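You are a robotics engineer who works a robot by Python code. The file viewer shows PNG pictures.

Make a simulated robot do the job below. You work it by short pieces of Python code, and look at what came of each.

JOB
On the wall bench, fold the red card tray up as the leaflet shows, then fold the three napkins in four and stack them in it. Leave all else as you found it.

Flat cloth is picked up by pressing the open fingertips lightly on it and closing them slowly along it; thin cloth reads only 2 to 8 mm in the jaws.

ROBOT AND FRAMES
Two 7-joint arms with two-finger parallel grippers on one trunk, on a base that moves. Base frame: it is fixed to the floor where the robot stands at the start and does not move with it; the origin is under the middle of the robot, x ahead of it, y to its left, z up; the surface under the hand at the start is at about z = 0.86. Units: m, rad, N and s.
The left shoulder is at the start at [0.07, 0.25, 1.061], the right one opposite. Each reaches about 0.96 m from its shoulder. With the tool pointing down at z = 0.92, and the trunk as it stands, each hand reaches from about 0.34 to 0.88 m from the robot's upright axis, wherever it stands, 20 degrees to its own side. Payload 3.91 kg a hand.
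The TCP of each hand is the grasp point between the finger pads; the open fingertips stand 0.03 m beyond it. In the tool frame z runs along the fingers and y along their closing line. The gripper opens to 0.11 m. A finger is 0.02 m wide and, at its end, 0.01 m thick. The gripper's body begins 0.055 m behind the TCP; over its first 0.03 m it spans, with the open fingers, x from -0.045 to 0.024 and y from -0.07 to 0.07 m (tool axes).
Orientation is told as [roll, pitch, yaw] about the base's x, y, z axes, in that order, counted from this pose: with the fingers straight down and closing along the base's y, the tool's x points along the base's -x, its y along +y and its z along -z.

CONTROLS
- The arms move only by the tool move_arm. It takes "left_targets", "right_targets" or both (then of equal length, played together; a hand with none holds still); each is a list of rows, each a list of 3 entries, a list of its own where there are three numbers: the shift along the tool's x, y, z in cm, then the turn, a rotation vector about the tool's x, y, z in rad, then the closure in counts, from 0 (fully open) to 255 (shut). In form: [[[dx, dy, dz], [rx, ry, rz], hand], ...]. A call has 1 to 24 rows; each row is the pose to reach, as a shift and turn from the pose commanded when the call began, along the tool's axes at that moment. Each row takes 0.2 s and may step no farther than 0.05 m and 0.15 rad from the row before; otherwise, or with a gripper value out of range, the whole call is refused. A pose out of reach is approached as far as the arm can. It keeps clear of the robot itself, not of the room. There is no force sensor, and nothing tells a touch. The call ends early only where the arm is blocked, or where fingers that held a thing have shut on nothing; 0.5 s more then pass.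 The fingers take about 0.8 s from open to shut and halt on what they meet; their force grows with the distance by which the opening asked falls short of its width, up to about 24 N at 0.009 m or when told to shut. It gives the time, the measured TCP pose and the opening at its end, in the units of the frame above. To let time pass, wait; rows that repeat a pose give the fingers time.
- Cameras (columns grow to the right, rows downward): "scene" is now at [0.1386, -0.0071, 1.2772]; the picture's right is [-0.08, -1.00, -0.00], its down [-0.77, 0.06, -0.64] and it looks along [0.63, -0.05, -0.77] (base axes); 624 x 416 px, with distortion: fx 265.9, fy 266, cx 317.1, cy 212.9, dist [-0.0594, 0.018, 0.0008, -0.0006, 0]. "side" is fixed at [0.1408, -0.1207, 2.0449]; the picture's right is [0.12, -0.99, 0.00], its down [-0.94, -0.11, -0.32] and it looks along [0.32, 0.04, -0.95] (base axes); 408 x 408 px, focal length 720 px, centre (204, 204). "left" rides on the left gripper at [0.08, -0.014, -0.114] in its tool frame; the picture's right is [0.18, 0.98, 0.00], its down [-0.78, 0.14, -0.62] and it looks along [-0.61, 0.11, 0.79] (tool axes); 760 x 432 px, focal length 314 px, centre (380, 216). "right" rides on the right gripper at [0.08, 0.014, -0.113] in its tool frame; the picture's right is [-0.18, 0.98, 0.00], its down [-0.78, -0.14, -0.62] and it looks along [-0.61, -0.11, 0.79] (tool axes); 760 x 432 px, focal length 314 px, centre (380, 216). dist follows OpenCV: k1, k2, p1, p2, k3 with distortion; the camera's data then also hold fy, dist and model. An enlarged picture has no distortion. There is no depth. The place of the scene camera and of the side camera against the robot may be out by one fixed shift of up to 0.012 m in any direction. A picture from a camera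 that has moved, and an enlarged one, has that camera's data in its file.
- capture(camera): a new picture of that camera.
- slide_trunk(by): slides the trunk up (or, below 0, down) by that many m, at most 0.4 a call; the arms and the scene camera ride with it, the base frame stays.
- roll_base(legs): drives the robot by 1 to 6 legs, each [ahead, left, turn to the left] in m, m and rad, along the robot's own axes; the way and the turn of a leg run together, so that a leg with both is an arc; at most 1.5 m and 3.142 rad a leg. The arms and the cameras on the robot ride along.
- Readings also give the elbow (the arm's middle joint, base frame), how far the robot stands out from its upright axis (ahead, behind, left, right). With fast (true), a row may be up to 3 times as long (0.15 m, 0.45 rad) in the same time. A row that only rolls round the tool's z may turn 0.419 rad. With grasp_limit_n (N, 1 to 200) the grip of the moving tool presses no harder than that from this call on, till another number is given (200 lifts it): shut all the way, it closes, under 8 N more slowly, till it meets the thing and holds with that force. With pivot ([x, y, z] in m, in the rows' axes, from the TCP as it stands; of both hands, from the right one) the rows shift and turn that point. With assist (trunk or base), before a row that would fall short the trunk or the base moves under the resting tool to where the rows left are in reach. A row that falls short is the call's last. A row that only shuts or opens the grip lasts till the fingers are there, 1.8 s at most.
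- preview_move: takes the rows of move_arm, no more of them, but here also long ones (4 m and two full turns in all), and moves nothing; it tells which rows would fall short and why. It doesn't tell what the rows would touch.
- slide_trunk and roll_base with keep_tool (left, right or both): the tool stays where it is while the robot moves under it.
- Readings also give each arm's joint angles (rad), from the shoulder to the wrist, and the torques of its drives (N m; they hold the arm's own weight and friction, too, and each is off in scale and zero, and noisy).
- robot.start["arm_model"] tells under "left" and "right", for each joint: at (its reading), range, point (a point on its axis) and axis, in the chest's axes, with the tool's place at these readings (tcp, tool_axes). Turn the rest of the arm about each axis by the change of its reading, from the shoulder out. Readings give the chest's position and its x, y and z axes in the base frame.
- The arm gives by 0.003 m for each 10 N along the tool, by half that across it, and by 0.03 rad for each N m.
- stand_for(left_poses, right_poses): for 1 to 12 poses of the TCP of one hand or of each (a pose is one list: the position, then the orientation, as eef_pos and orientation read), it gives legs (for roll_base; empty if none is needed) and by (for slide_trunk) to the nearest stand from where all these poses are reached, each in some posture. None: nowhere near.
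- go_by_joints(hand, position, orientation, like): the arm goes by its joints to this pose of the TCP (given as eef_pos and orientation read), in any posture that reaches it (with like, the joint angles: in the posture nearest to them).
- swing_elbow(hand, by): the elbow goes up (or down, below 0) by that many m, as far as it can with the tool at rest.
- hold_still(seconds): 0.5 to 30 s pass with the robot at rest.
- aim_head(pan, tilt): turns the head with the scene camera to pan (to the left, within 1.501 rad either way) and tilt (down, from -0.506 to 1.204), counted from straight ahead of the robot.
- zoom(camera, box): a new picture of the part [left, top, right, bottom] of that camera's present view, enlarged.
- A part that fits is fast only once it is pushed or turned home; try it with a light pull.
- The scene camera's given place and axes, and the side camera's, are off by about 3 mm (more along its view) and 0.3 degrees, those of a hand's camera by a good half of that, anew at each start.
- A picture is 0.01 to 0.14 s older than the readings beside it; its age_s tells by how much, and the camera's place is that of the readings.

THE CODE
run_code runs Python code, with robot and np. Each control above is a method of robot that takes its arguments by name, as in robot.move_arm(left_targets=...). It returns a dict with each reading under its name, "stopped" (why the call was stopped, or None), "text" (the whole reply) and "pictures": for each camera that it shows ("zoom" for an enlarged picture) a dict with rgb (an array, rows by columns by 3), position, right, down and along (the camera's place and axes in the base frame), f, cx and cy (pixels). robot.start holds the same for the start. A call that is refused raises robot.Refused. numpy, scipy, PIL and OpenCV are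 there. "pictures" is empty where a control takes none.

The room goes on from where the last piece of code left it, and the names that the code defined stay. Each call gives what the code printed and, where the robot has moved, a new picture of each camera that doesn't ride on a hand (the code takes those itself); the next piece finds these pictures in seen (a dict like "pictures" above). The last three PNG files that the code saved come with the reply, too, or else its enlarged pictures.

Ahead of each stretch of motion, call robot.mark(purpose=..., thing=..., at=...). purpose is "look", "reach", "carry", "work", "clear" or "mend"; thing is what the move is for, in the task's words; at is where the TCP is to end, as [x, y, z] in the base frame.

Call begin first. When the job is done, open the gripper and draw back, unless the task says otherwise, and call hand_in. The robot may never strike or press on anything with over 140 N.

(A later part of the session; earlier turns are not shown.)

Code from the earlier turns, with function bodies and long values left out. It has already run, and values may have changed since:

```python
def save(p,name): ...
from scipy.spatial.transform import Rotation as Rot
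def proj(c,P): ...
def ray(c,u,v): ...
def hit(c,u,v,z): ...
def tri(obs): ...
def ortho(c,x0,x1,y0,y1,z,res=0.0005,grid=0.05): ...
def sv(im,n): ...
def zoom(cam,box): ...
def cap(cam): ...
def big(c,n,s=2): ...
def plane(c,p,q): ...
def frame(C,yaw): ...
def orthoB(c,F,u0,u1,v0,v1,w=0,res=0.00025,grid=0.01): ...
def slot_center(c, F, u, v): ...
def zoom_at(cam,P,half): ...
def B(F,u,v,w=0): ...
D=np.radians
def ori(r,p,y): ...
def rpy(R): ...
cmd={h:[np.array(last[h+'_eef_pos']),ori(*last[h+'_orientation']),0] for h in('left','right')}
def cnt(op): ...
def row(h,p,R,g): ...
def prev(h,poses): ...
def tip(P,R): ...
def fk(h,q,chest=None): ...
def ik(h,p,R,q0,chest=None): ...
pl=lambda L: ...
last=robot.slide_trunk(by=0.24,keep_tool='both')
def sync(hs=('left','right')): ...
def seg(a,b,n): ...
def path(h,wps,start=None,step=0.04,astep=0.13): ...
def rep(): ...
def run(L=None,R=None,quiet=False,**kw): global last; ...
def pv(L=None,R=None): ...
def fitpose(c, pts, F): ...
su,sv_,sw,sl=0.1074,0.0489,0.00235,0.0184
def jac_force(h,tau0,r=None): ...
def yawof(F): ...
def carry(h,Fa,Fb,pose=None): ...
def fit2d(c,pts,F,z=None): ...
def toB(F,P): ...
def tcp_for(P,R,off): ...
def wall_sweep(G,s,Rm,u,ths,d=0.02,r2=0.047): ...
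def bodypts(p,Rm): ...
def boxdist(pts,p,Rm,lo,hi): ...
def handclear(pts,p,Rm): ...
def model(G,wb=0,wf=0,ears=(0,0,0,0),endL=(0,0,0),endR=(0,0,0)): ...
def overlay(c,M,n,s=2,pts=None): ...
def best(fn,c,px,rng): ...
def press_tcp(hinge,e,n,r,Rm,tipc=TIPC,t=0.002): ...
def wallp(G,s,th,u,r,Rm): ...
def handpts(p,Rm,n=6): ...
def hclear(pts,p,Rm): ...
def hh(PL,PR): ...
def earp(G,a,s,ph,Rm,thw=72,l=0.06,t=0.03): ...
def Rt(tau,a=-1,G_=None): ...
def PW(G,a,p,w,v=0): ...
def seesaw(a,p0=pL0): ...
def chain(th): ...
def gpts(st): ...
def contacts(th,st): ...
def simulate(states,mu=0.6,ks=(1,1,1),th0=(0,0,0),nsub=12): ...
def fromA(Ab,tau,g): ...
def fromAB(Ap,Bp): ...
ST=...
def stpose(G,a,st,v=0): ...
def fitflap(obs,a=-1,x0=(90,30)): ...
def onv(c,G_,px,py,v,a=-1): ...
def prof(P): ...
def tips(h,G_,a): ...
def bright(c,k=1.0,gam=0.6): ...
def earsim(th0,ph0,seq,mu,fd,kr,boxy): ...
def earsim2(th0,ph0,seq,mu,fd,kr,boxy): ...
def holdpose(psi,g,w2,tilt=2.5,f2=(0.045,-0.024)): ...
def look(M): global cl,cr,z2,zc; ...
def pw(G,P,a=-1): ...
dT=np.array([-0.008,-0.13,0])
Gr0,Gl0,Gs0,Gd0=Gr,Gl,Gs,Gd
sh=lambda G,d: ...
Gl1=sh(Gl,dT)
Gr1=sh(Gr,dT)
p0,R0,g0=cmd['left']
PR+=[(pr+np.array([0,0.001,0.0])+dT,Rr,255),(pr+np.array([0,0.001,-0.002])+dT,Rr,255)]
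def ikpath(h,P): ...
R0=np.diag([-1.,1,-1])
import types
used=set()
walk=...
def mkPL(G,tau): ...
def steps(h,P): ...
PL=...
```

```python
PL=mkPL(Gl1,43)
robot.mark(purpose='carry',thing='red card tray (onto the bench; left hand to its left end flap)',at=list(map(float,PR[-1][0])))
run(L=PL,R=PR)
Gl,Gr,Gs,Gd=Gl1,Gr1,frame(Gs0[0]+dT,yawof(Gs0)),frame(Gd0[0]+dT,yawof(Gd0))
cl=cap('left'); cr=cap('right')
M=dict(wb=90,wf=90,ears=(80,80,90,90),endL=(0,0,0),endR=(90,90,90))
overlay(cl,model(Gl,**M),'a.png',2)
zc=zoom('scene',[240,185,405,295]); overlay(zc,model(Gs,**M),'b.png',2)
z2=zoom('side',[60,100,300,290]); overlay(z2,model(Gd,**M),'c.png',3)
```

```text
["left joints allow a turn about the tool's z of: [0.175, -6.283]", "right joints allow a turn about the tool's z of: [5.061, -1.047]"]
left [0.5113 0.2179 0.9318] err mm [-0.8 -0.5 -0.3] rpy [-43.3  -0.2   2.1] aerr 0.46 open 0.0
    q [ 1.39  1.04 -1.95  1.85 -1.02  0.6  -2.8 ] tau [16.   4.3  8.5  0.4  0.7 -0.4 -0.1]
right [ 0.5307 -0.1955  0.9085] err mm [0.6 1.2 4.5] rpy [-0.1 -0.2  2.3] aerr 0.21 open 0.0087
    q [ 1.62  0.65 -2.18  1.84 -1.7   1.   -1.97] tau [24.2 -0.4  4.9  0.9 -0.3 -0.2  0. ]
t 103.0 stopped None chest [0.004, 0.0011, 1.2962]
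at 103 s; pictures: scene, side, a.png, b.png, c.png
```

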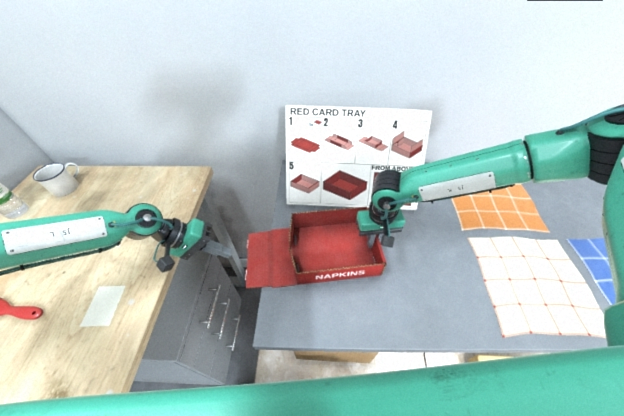

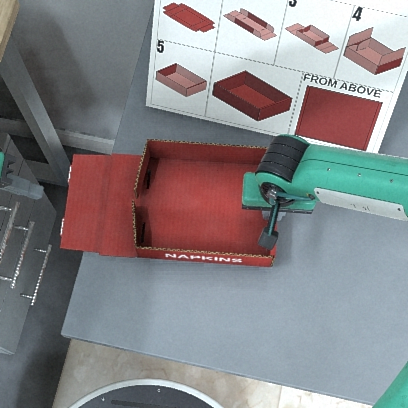

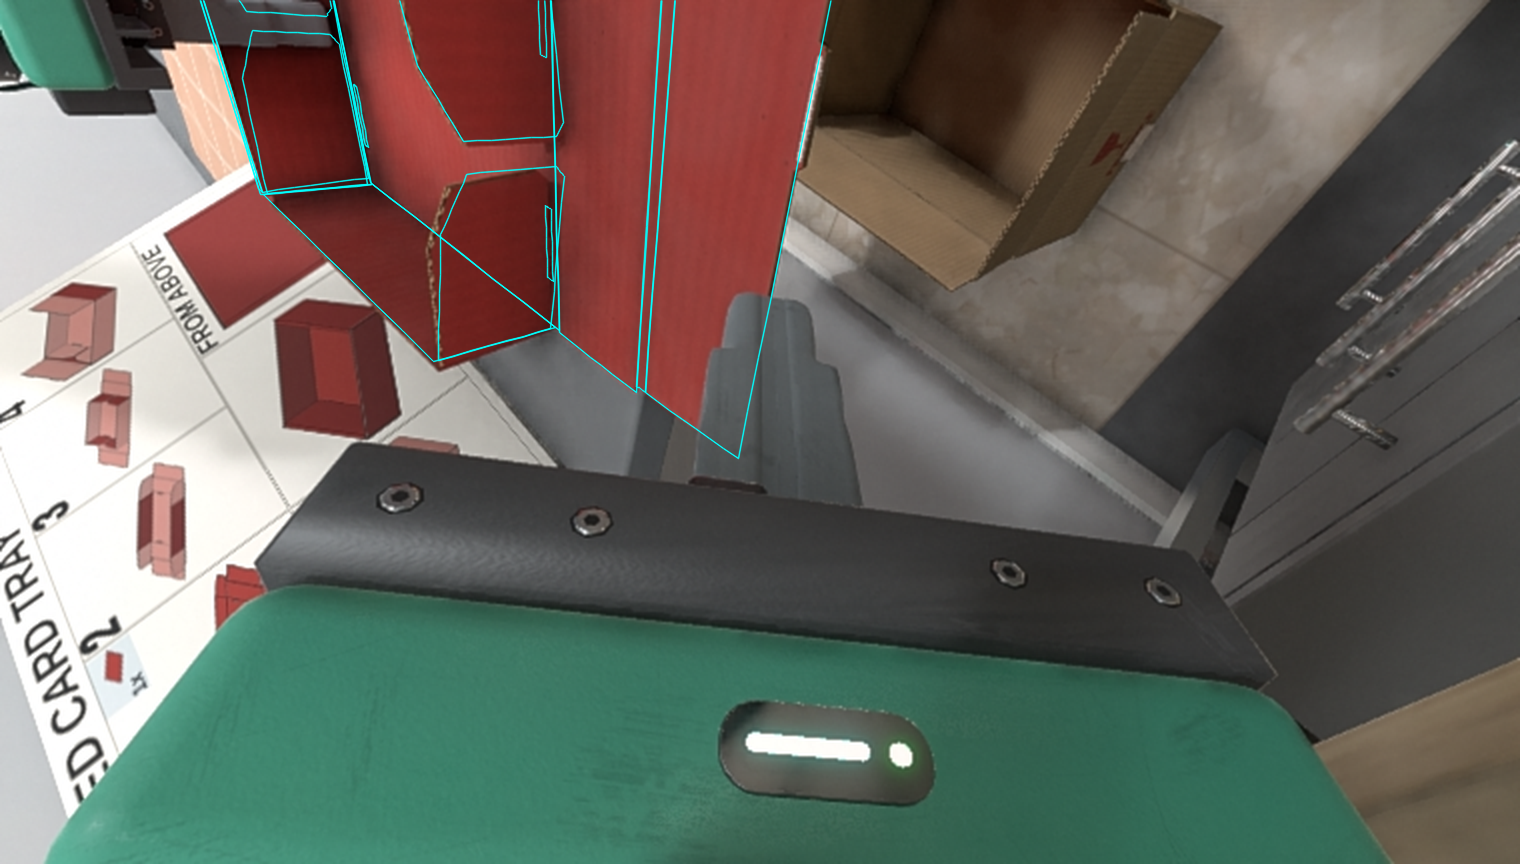

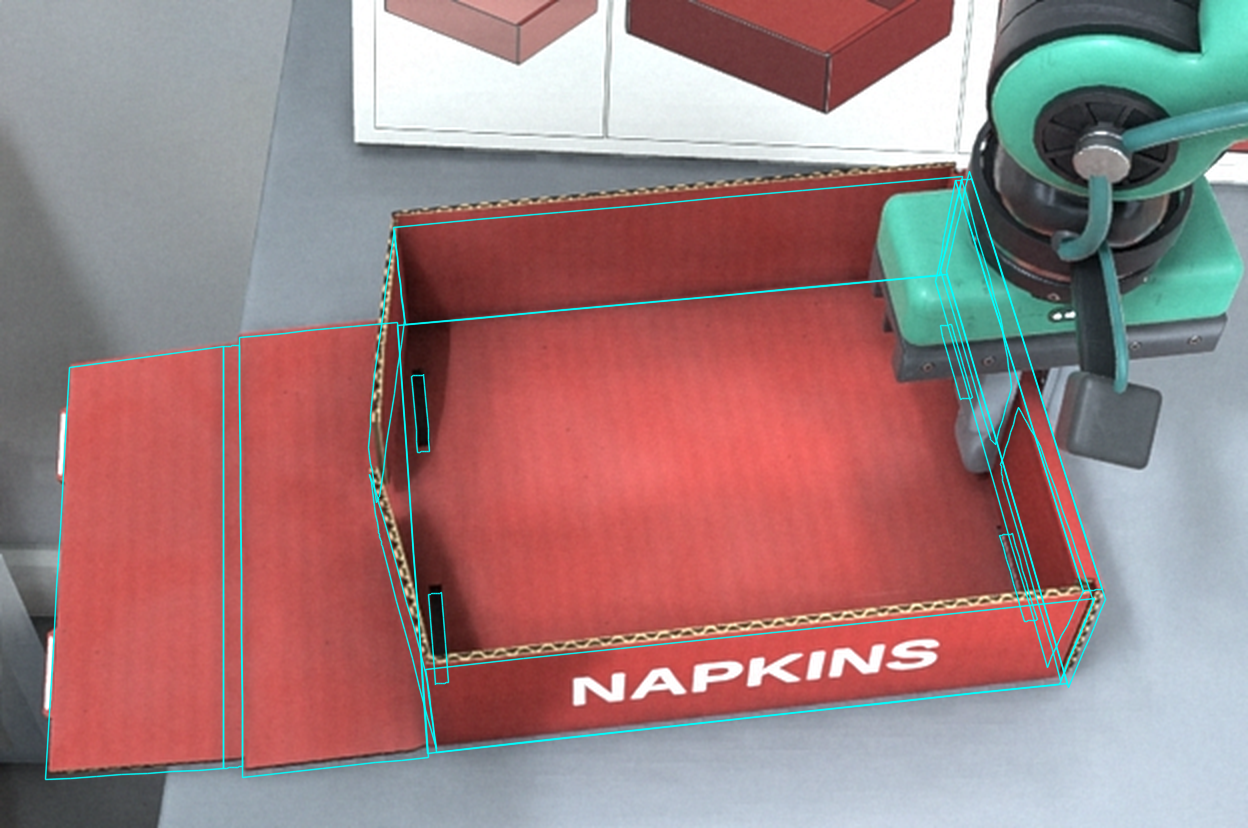

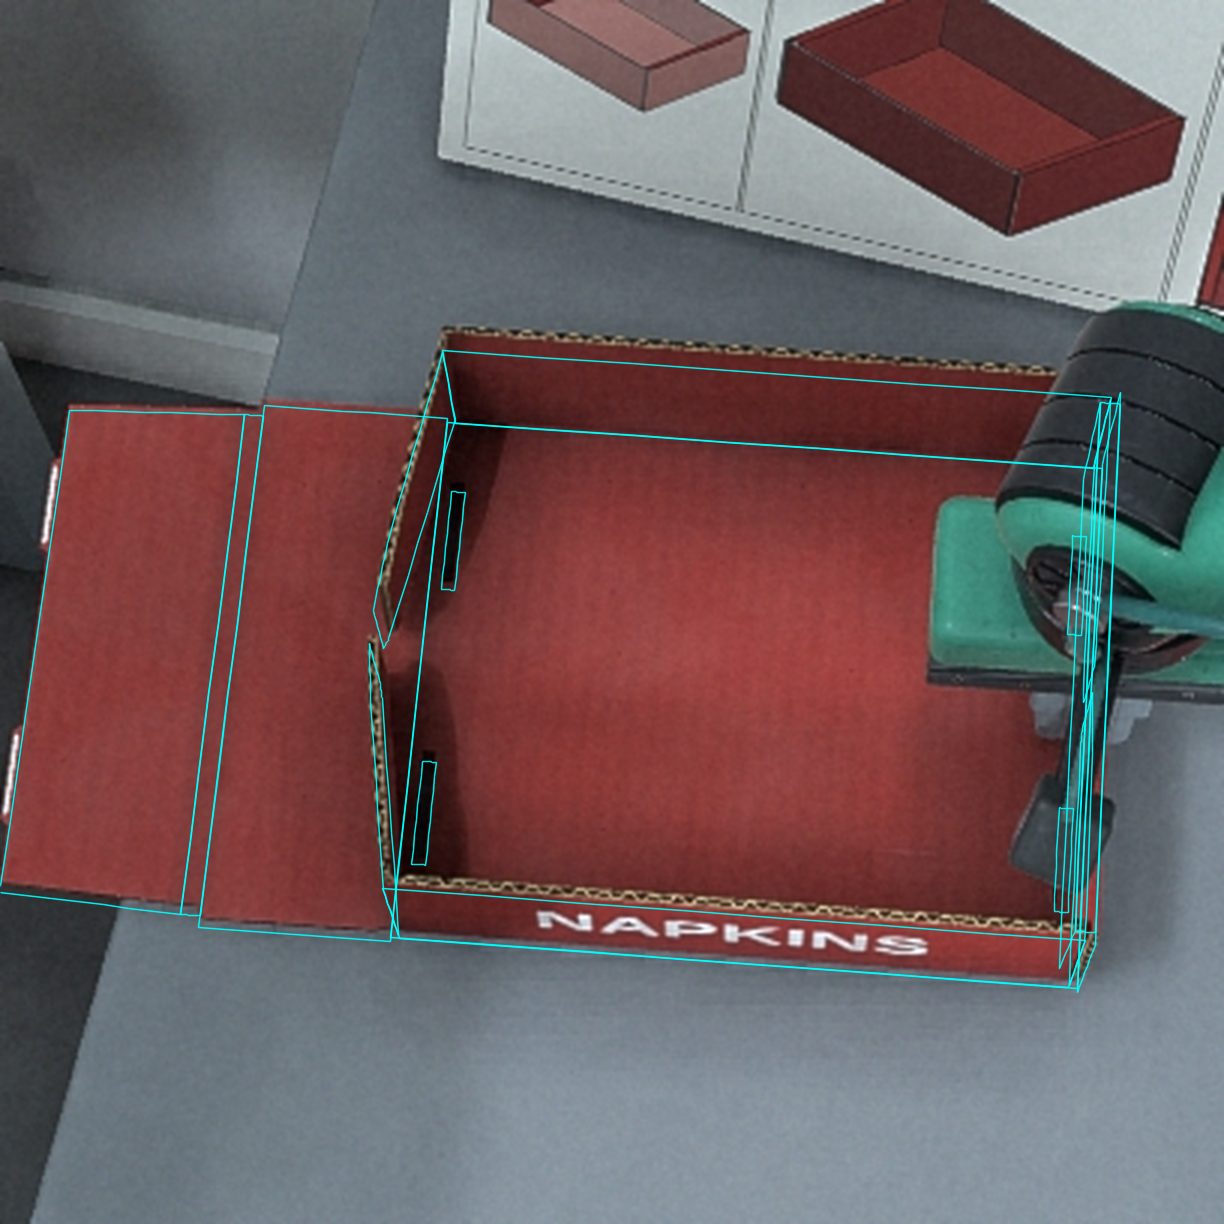

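```python
z1=zoom('left',[105,0,232,110]); big(bright(z1),'a.png',2)
z3=zoom('scene',[355,232,395,282]); big(bright(z3,1,0.8),'b.png',2)
z4=zoom('right',[315,10,442,120]); sv(bright(z4)['rgb'],'c.png')
```

```text
at 103 s; pictures: a.png, b.png, c.png
```

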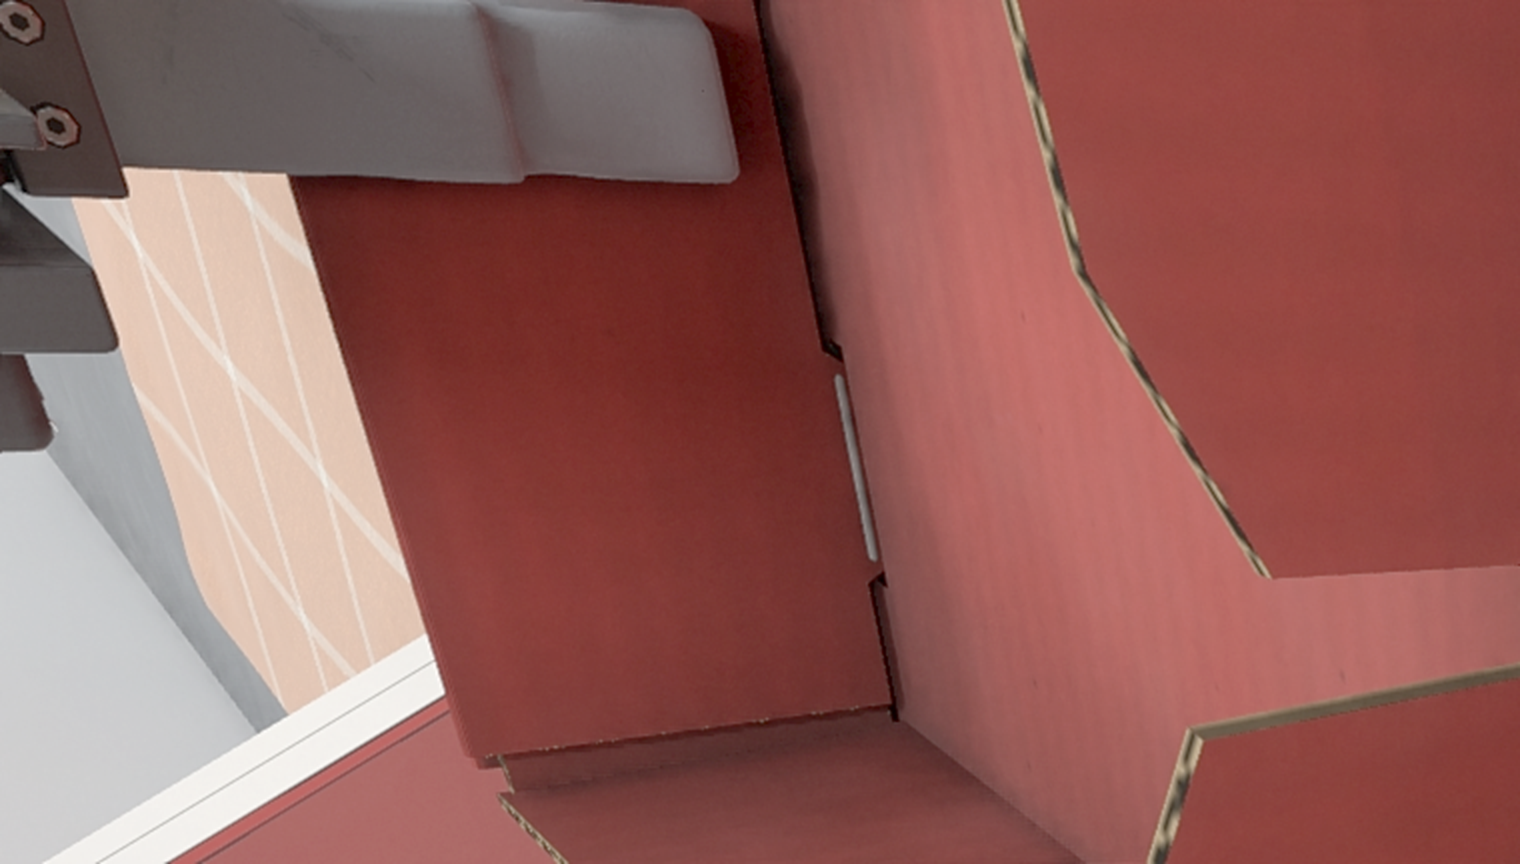

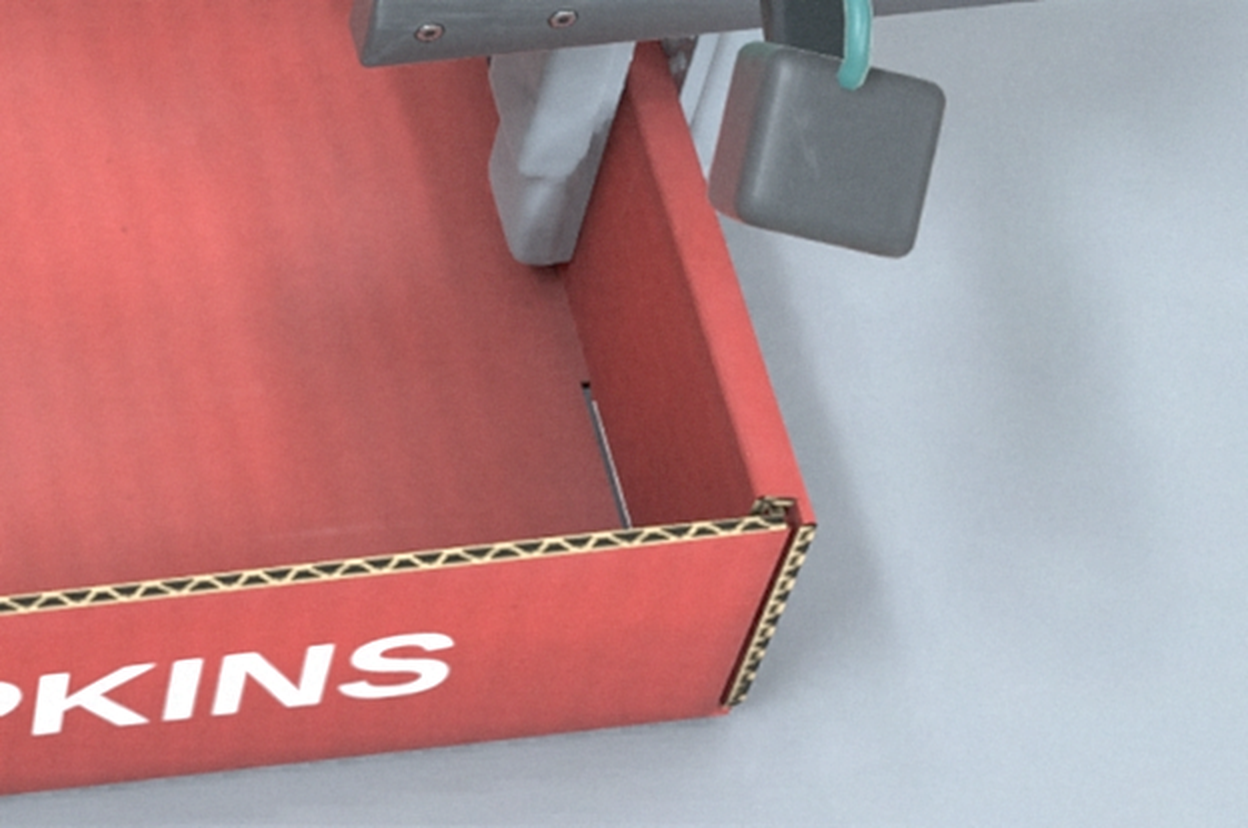

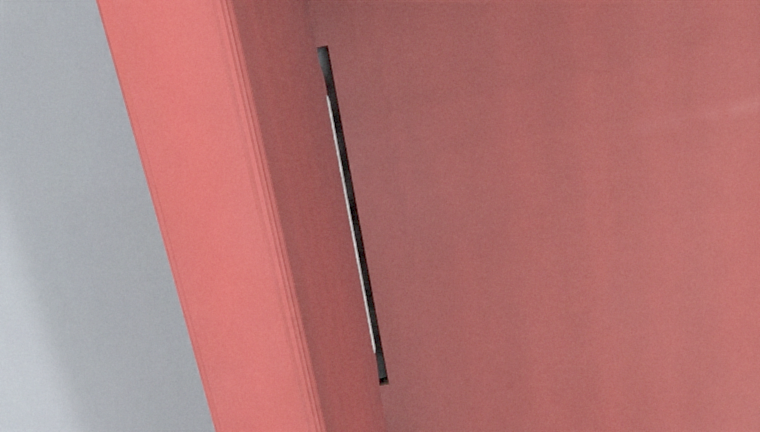

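```python
z5=zoom('left',[360,15,460,95]); big(bright(z5,1,0.8),'a.png',2)
z6=zoom('scene',[284,104,434,212]); big(z6,'b.png',2)
z7=zoom('side',[205,65,300,130]); big(z7,'c.png',3)
```

```text
at 103 s; pictures: a.png, b.png, c.png
```

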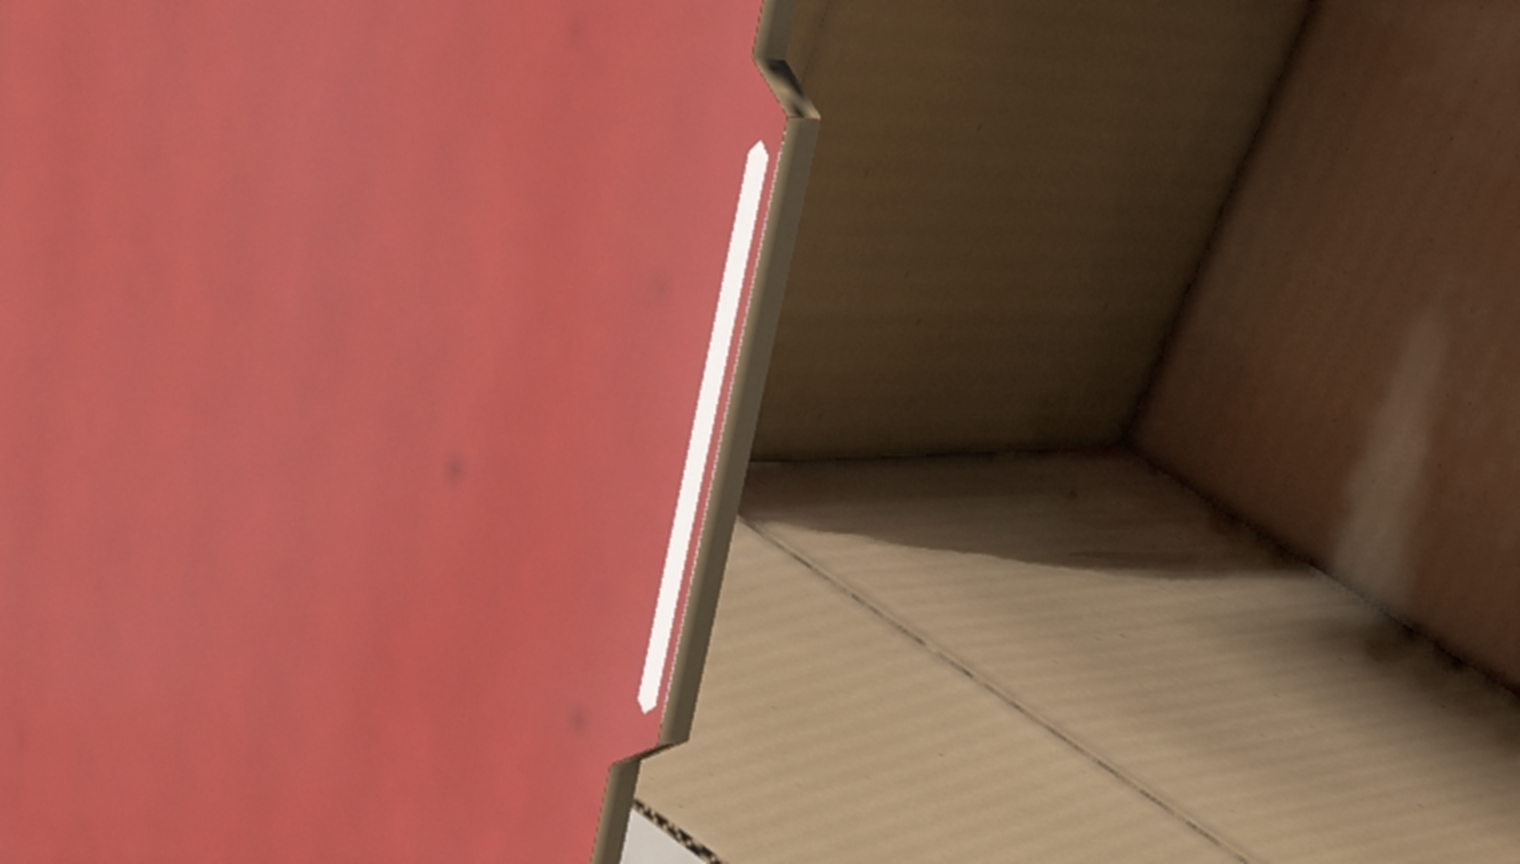

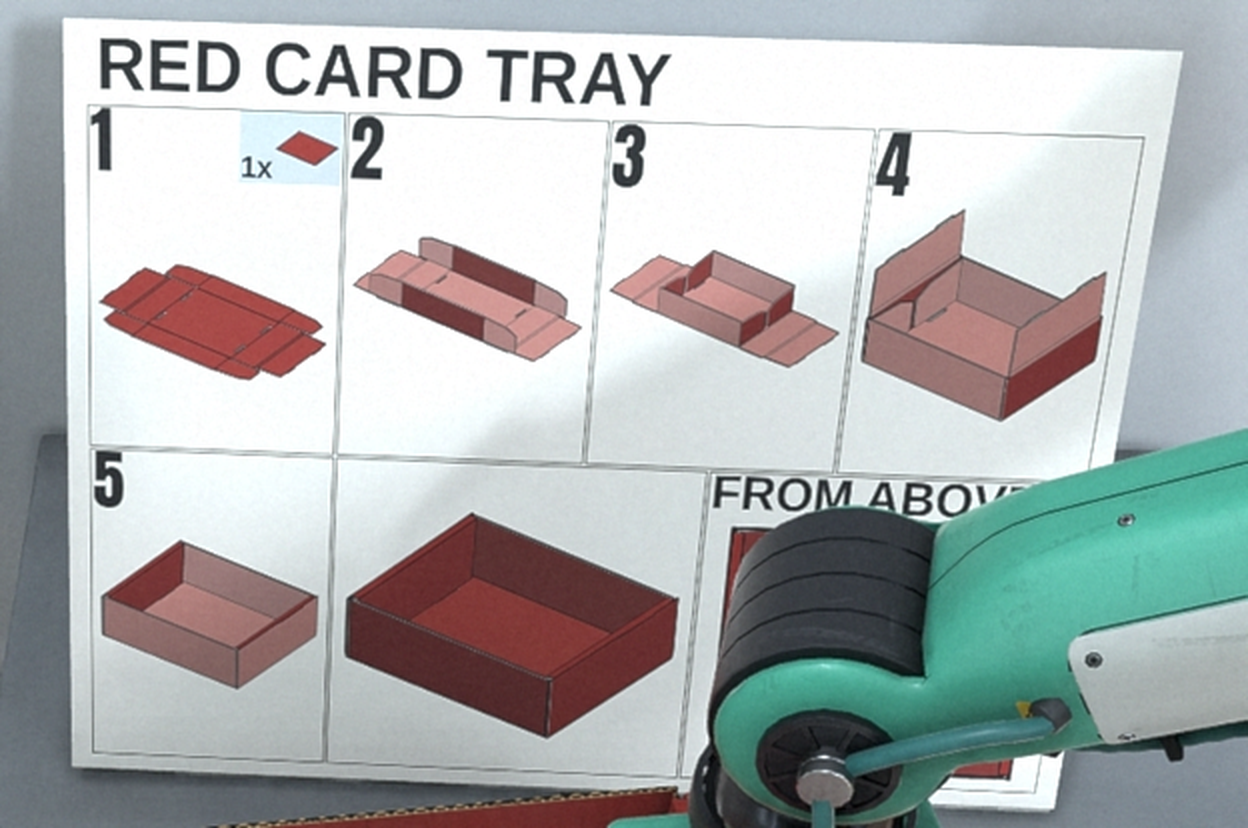

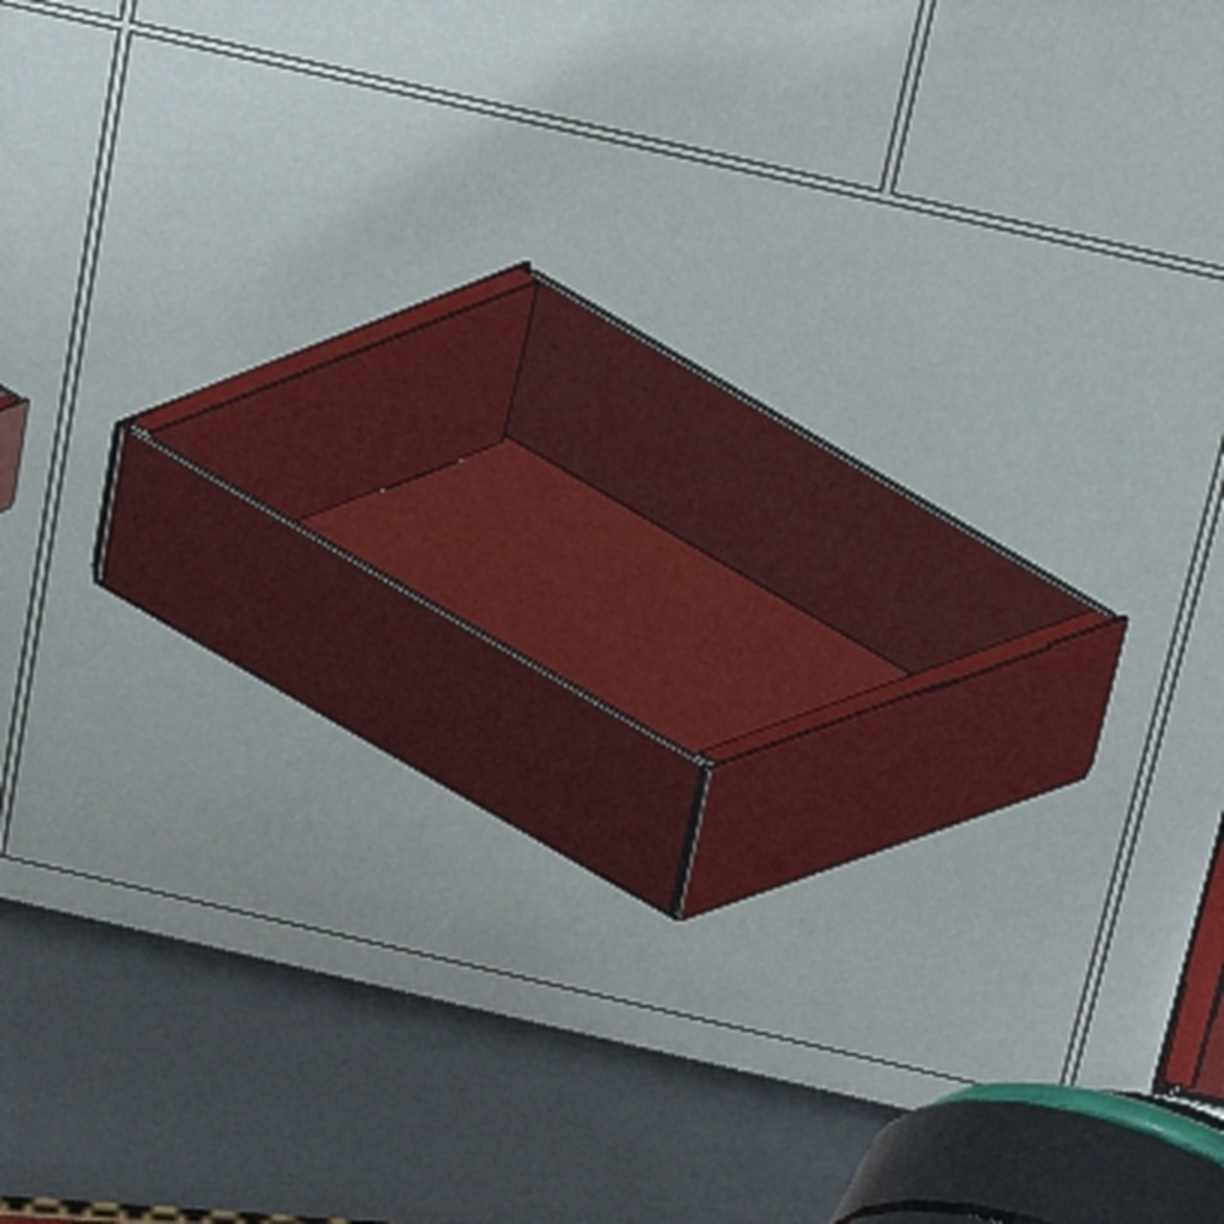

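```python
t_=tips('right',Gr,-1); print(t_, pw(Gr,np.array(last['right_eef_pos'])))
pc=(t_['Ap'][0]+t_['Bp'][0])/2; vc=pw(Gr,np.array(last['right_eef_pos']))[1]
Gr=frame(Gr[0]+Gr[2]*0*vc,yawof(Gr))
sts=[(pc,0.014,0,0.016),(pc,0.040,0,0.022),(pc,0.070,-2,0.022),(pc+0.001,0.076,-7,0.008),(pc+0.001,0.074,-10,0.0)]
PR=path('right',[stpose(Gr,-1,s,vc) for s in sts])
robot.mark(purpose='reach',thing='top of the right end wall of the red card tray',at=list(map(float,PR[-1][0])))
run(R=PR)
print(tips('right',Gr,-1))
z1=zoom('left',[105,0,232,110]); big(bright(z1),'a.png',2)
z3=zoom('scene',[355,232,395,282]); big(bright(z3,1,0.8),'b.png',2)
cr=cap('right'); big(cr,'c.png',2)
```

```text
{'Ab': [-0.0184, 0.0135], 'Ap': [-0.0104, 0.0135], 'Bp': [-0.0017, 0.0135]} [-0.0061  0.0007  0.0435]
["right joints allow a turn about the tool's z of: [4.887, -1.047]"]
left [0.5122 0.2184 0.9316] err mm [ 0.1 -0.  -0.5] rpy [-43.3  -0.2   2.1] aerr 0.46 open 0.0
    q [ 1.39  1.04 -1.95  1.84 -1.02  0.6  -2.8 ] tau [15.7  3.7  7.4  1.3  0.6 -0.5 -0.1]
right [ 0.5297 -0.1905  0.9682] err mm [-0.8  0.9 -0.3] rpy [-9.8 -0.3  2.3] aerr 0.35 open 0.0
    q [ 1.75  0.58 -2.18  1.89 -1.66  1.2  -1.88] tau [28.6 -0.3  6.6  0.1 -0.1  0.  -0. ]
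t 105.2 stopped None chest [0.005, 0.0005, 1.2969]
{'Ab': [-0.014, 0.0723], 'Ap': [-0.0061, 0.0736], 'Bp': [-0.0061, 0.0736]}
at 105 s; pictures: scene, side, a.png, b.png, c.png
```

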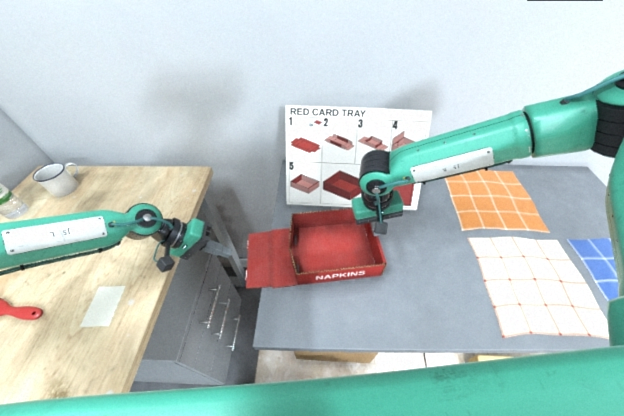

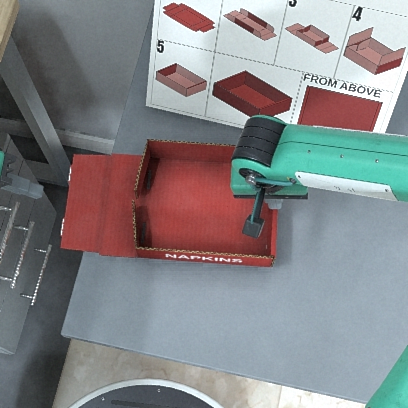

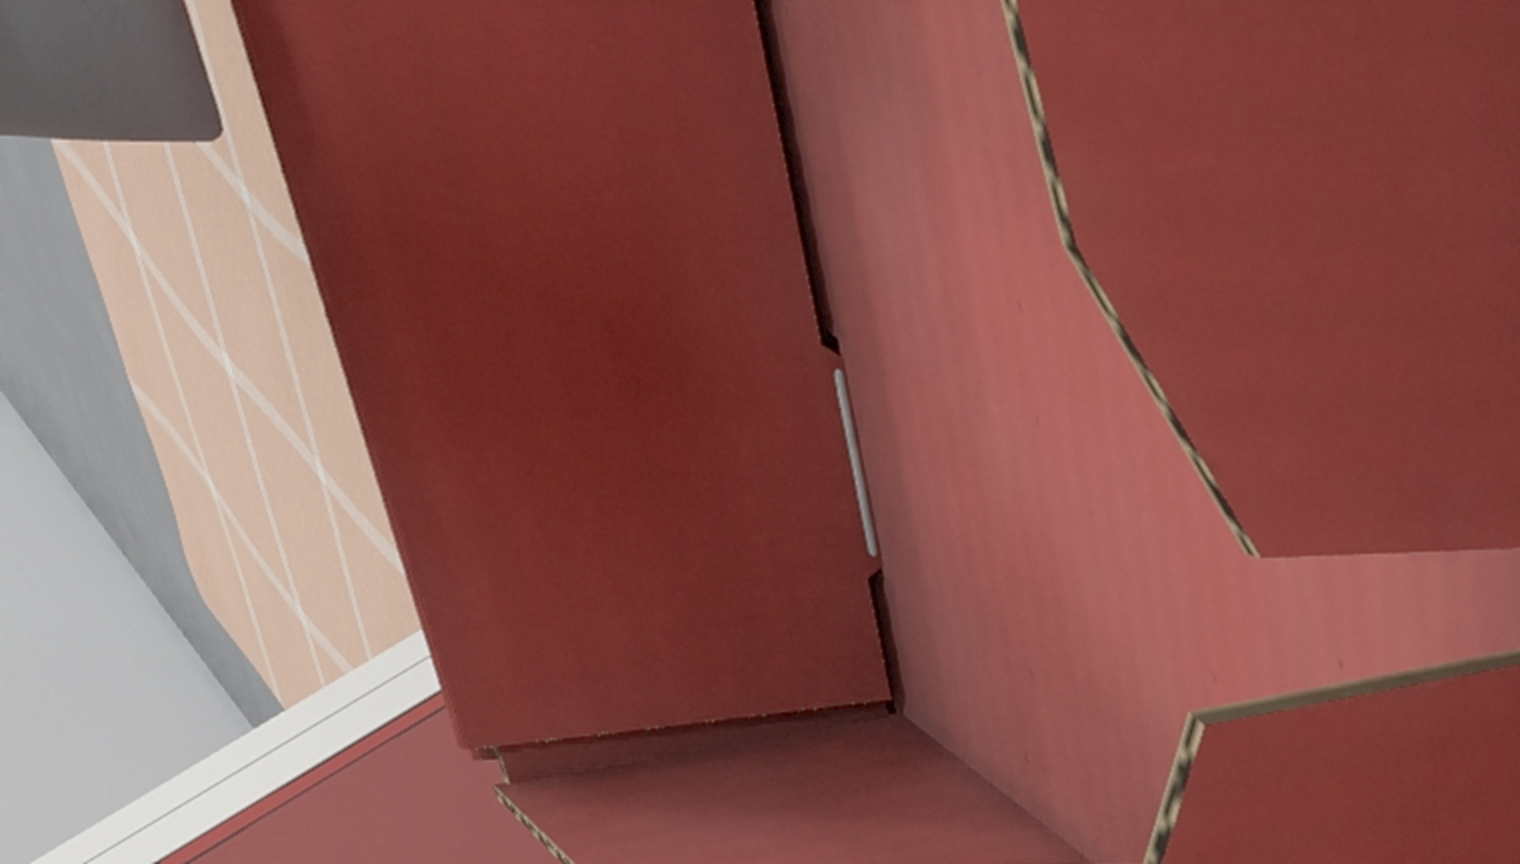

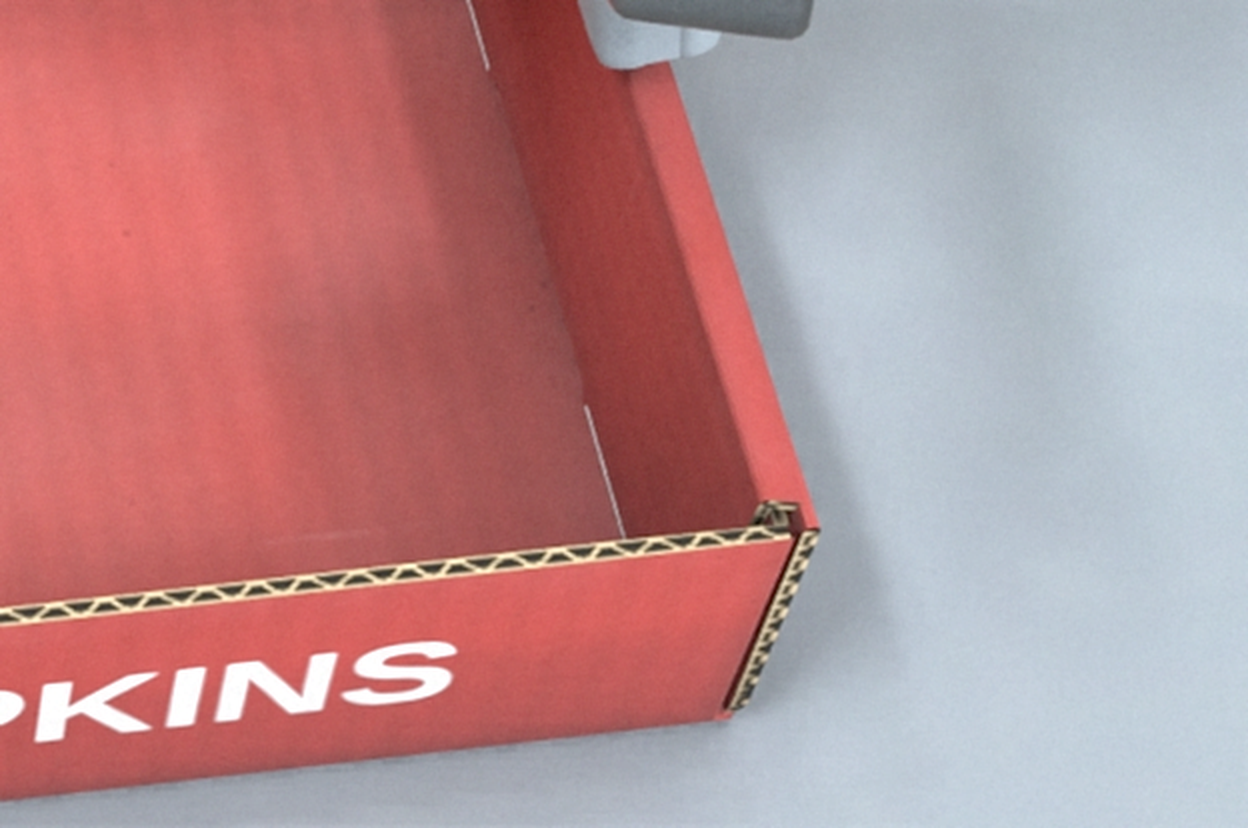

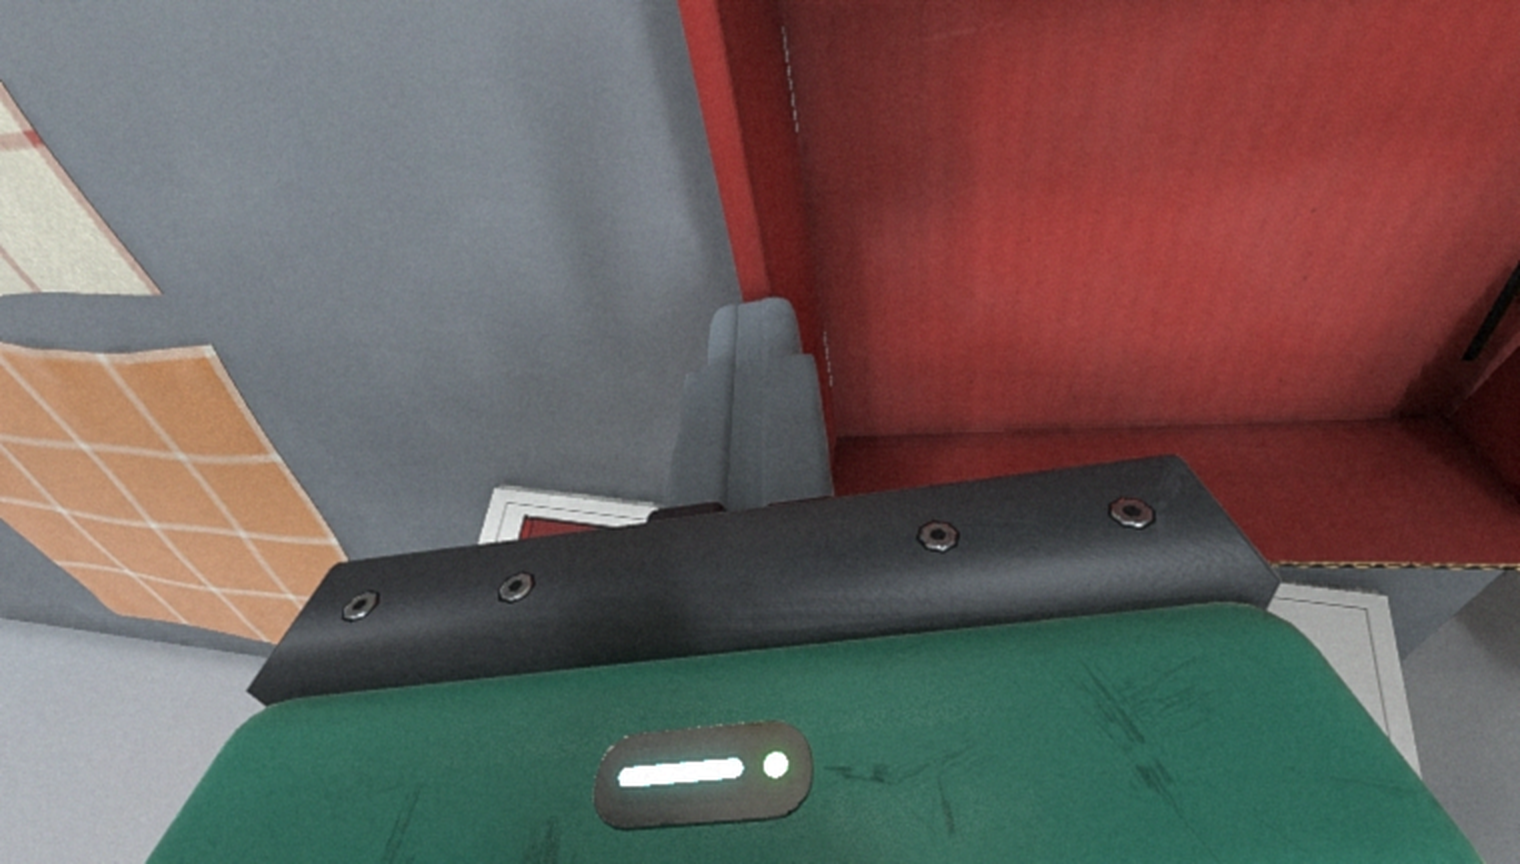

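```python
sts=[(pc+0.0015,0.066,-10,0.0),(pc+0.002,0.060,-10,0.0),(pc+0.0025,0.0555,-10,0.0)]
PR=path('right',[stpose(Gr,-1,s,vc) for s in sts])
robot.mark(purpose='work',thing='top of the right end wall of the red card tray',at=list(map(float,PR[-1][0])))
run(R=PR)
print(tips('right',Gr,-1))
z1=zoom('left',[105,0,232,110]); big(bright(z1),'a.png',2)
z3=zoom('scene',[355,232,395,282]); big(bright(z3,1,0.8),'b.png',2)
```

```text
["right joints allow a turn about the tool's z of: [4.887, -1.047]"]
left [0.5111 0.219  0.932 ] err mm [-1.   0.6 -0.1] rpy [-43.3  -0.3   2.1] aerr 0.51 open 0.0
    q [ 1.38  1.04 -1.95  1.84 -1.01  0.6  -2.8 ] tau [15.5  4.1  8.4  1.2  0.6 -0.4 -0.1]
right [ 0.5297 -0.1909  0.9613] err mm [-0.9  2.  11.3] rpy [-10.5  -0.2   2.3] aerr 0.54 open 0.0
    q [ 1.73  0.57 -2.19  1.88 -1.67  1.2  -1.88] tau [11.9 -2.7  1.3  0.5  0.1 -1.   0. ]
t 106.1 stopped None chest [0.0018, 0.0017, 1.2974]
{'Ab': [-0.0132, 0.0653], 'Ap': [-0.0053, 0.0668], 'Bp': [-0.0053, 0.0668]}
at 106 s; pictures: scene, side, a.png, b.png
```

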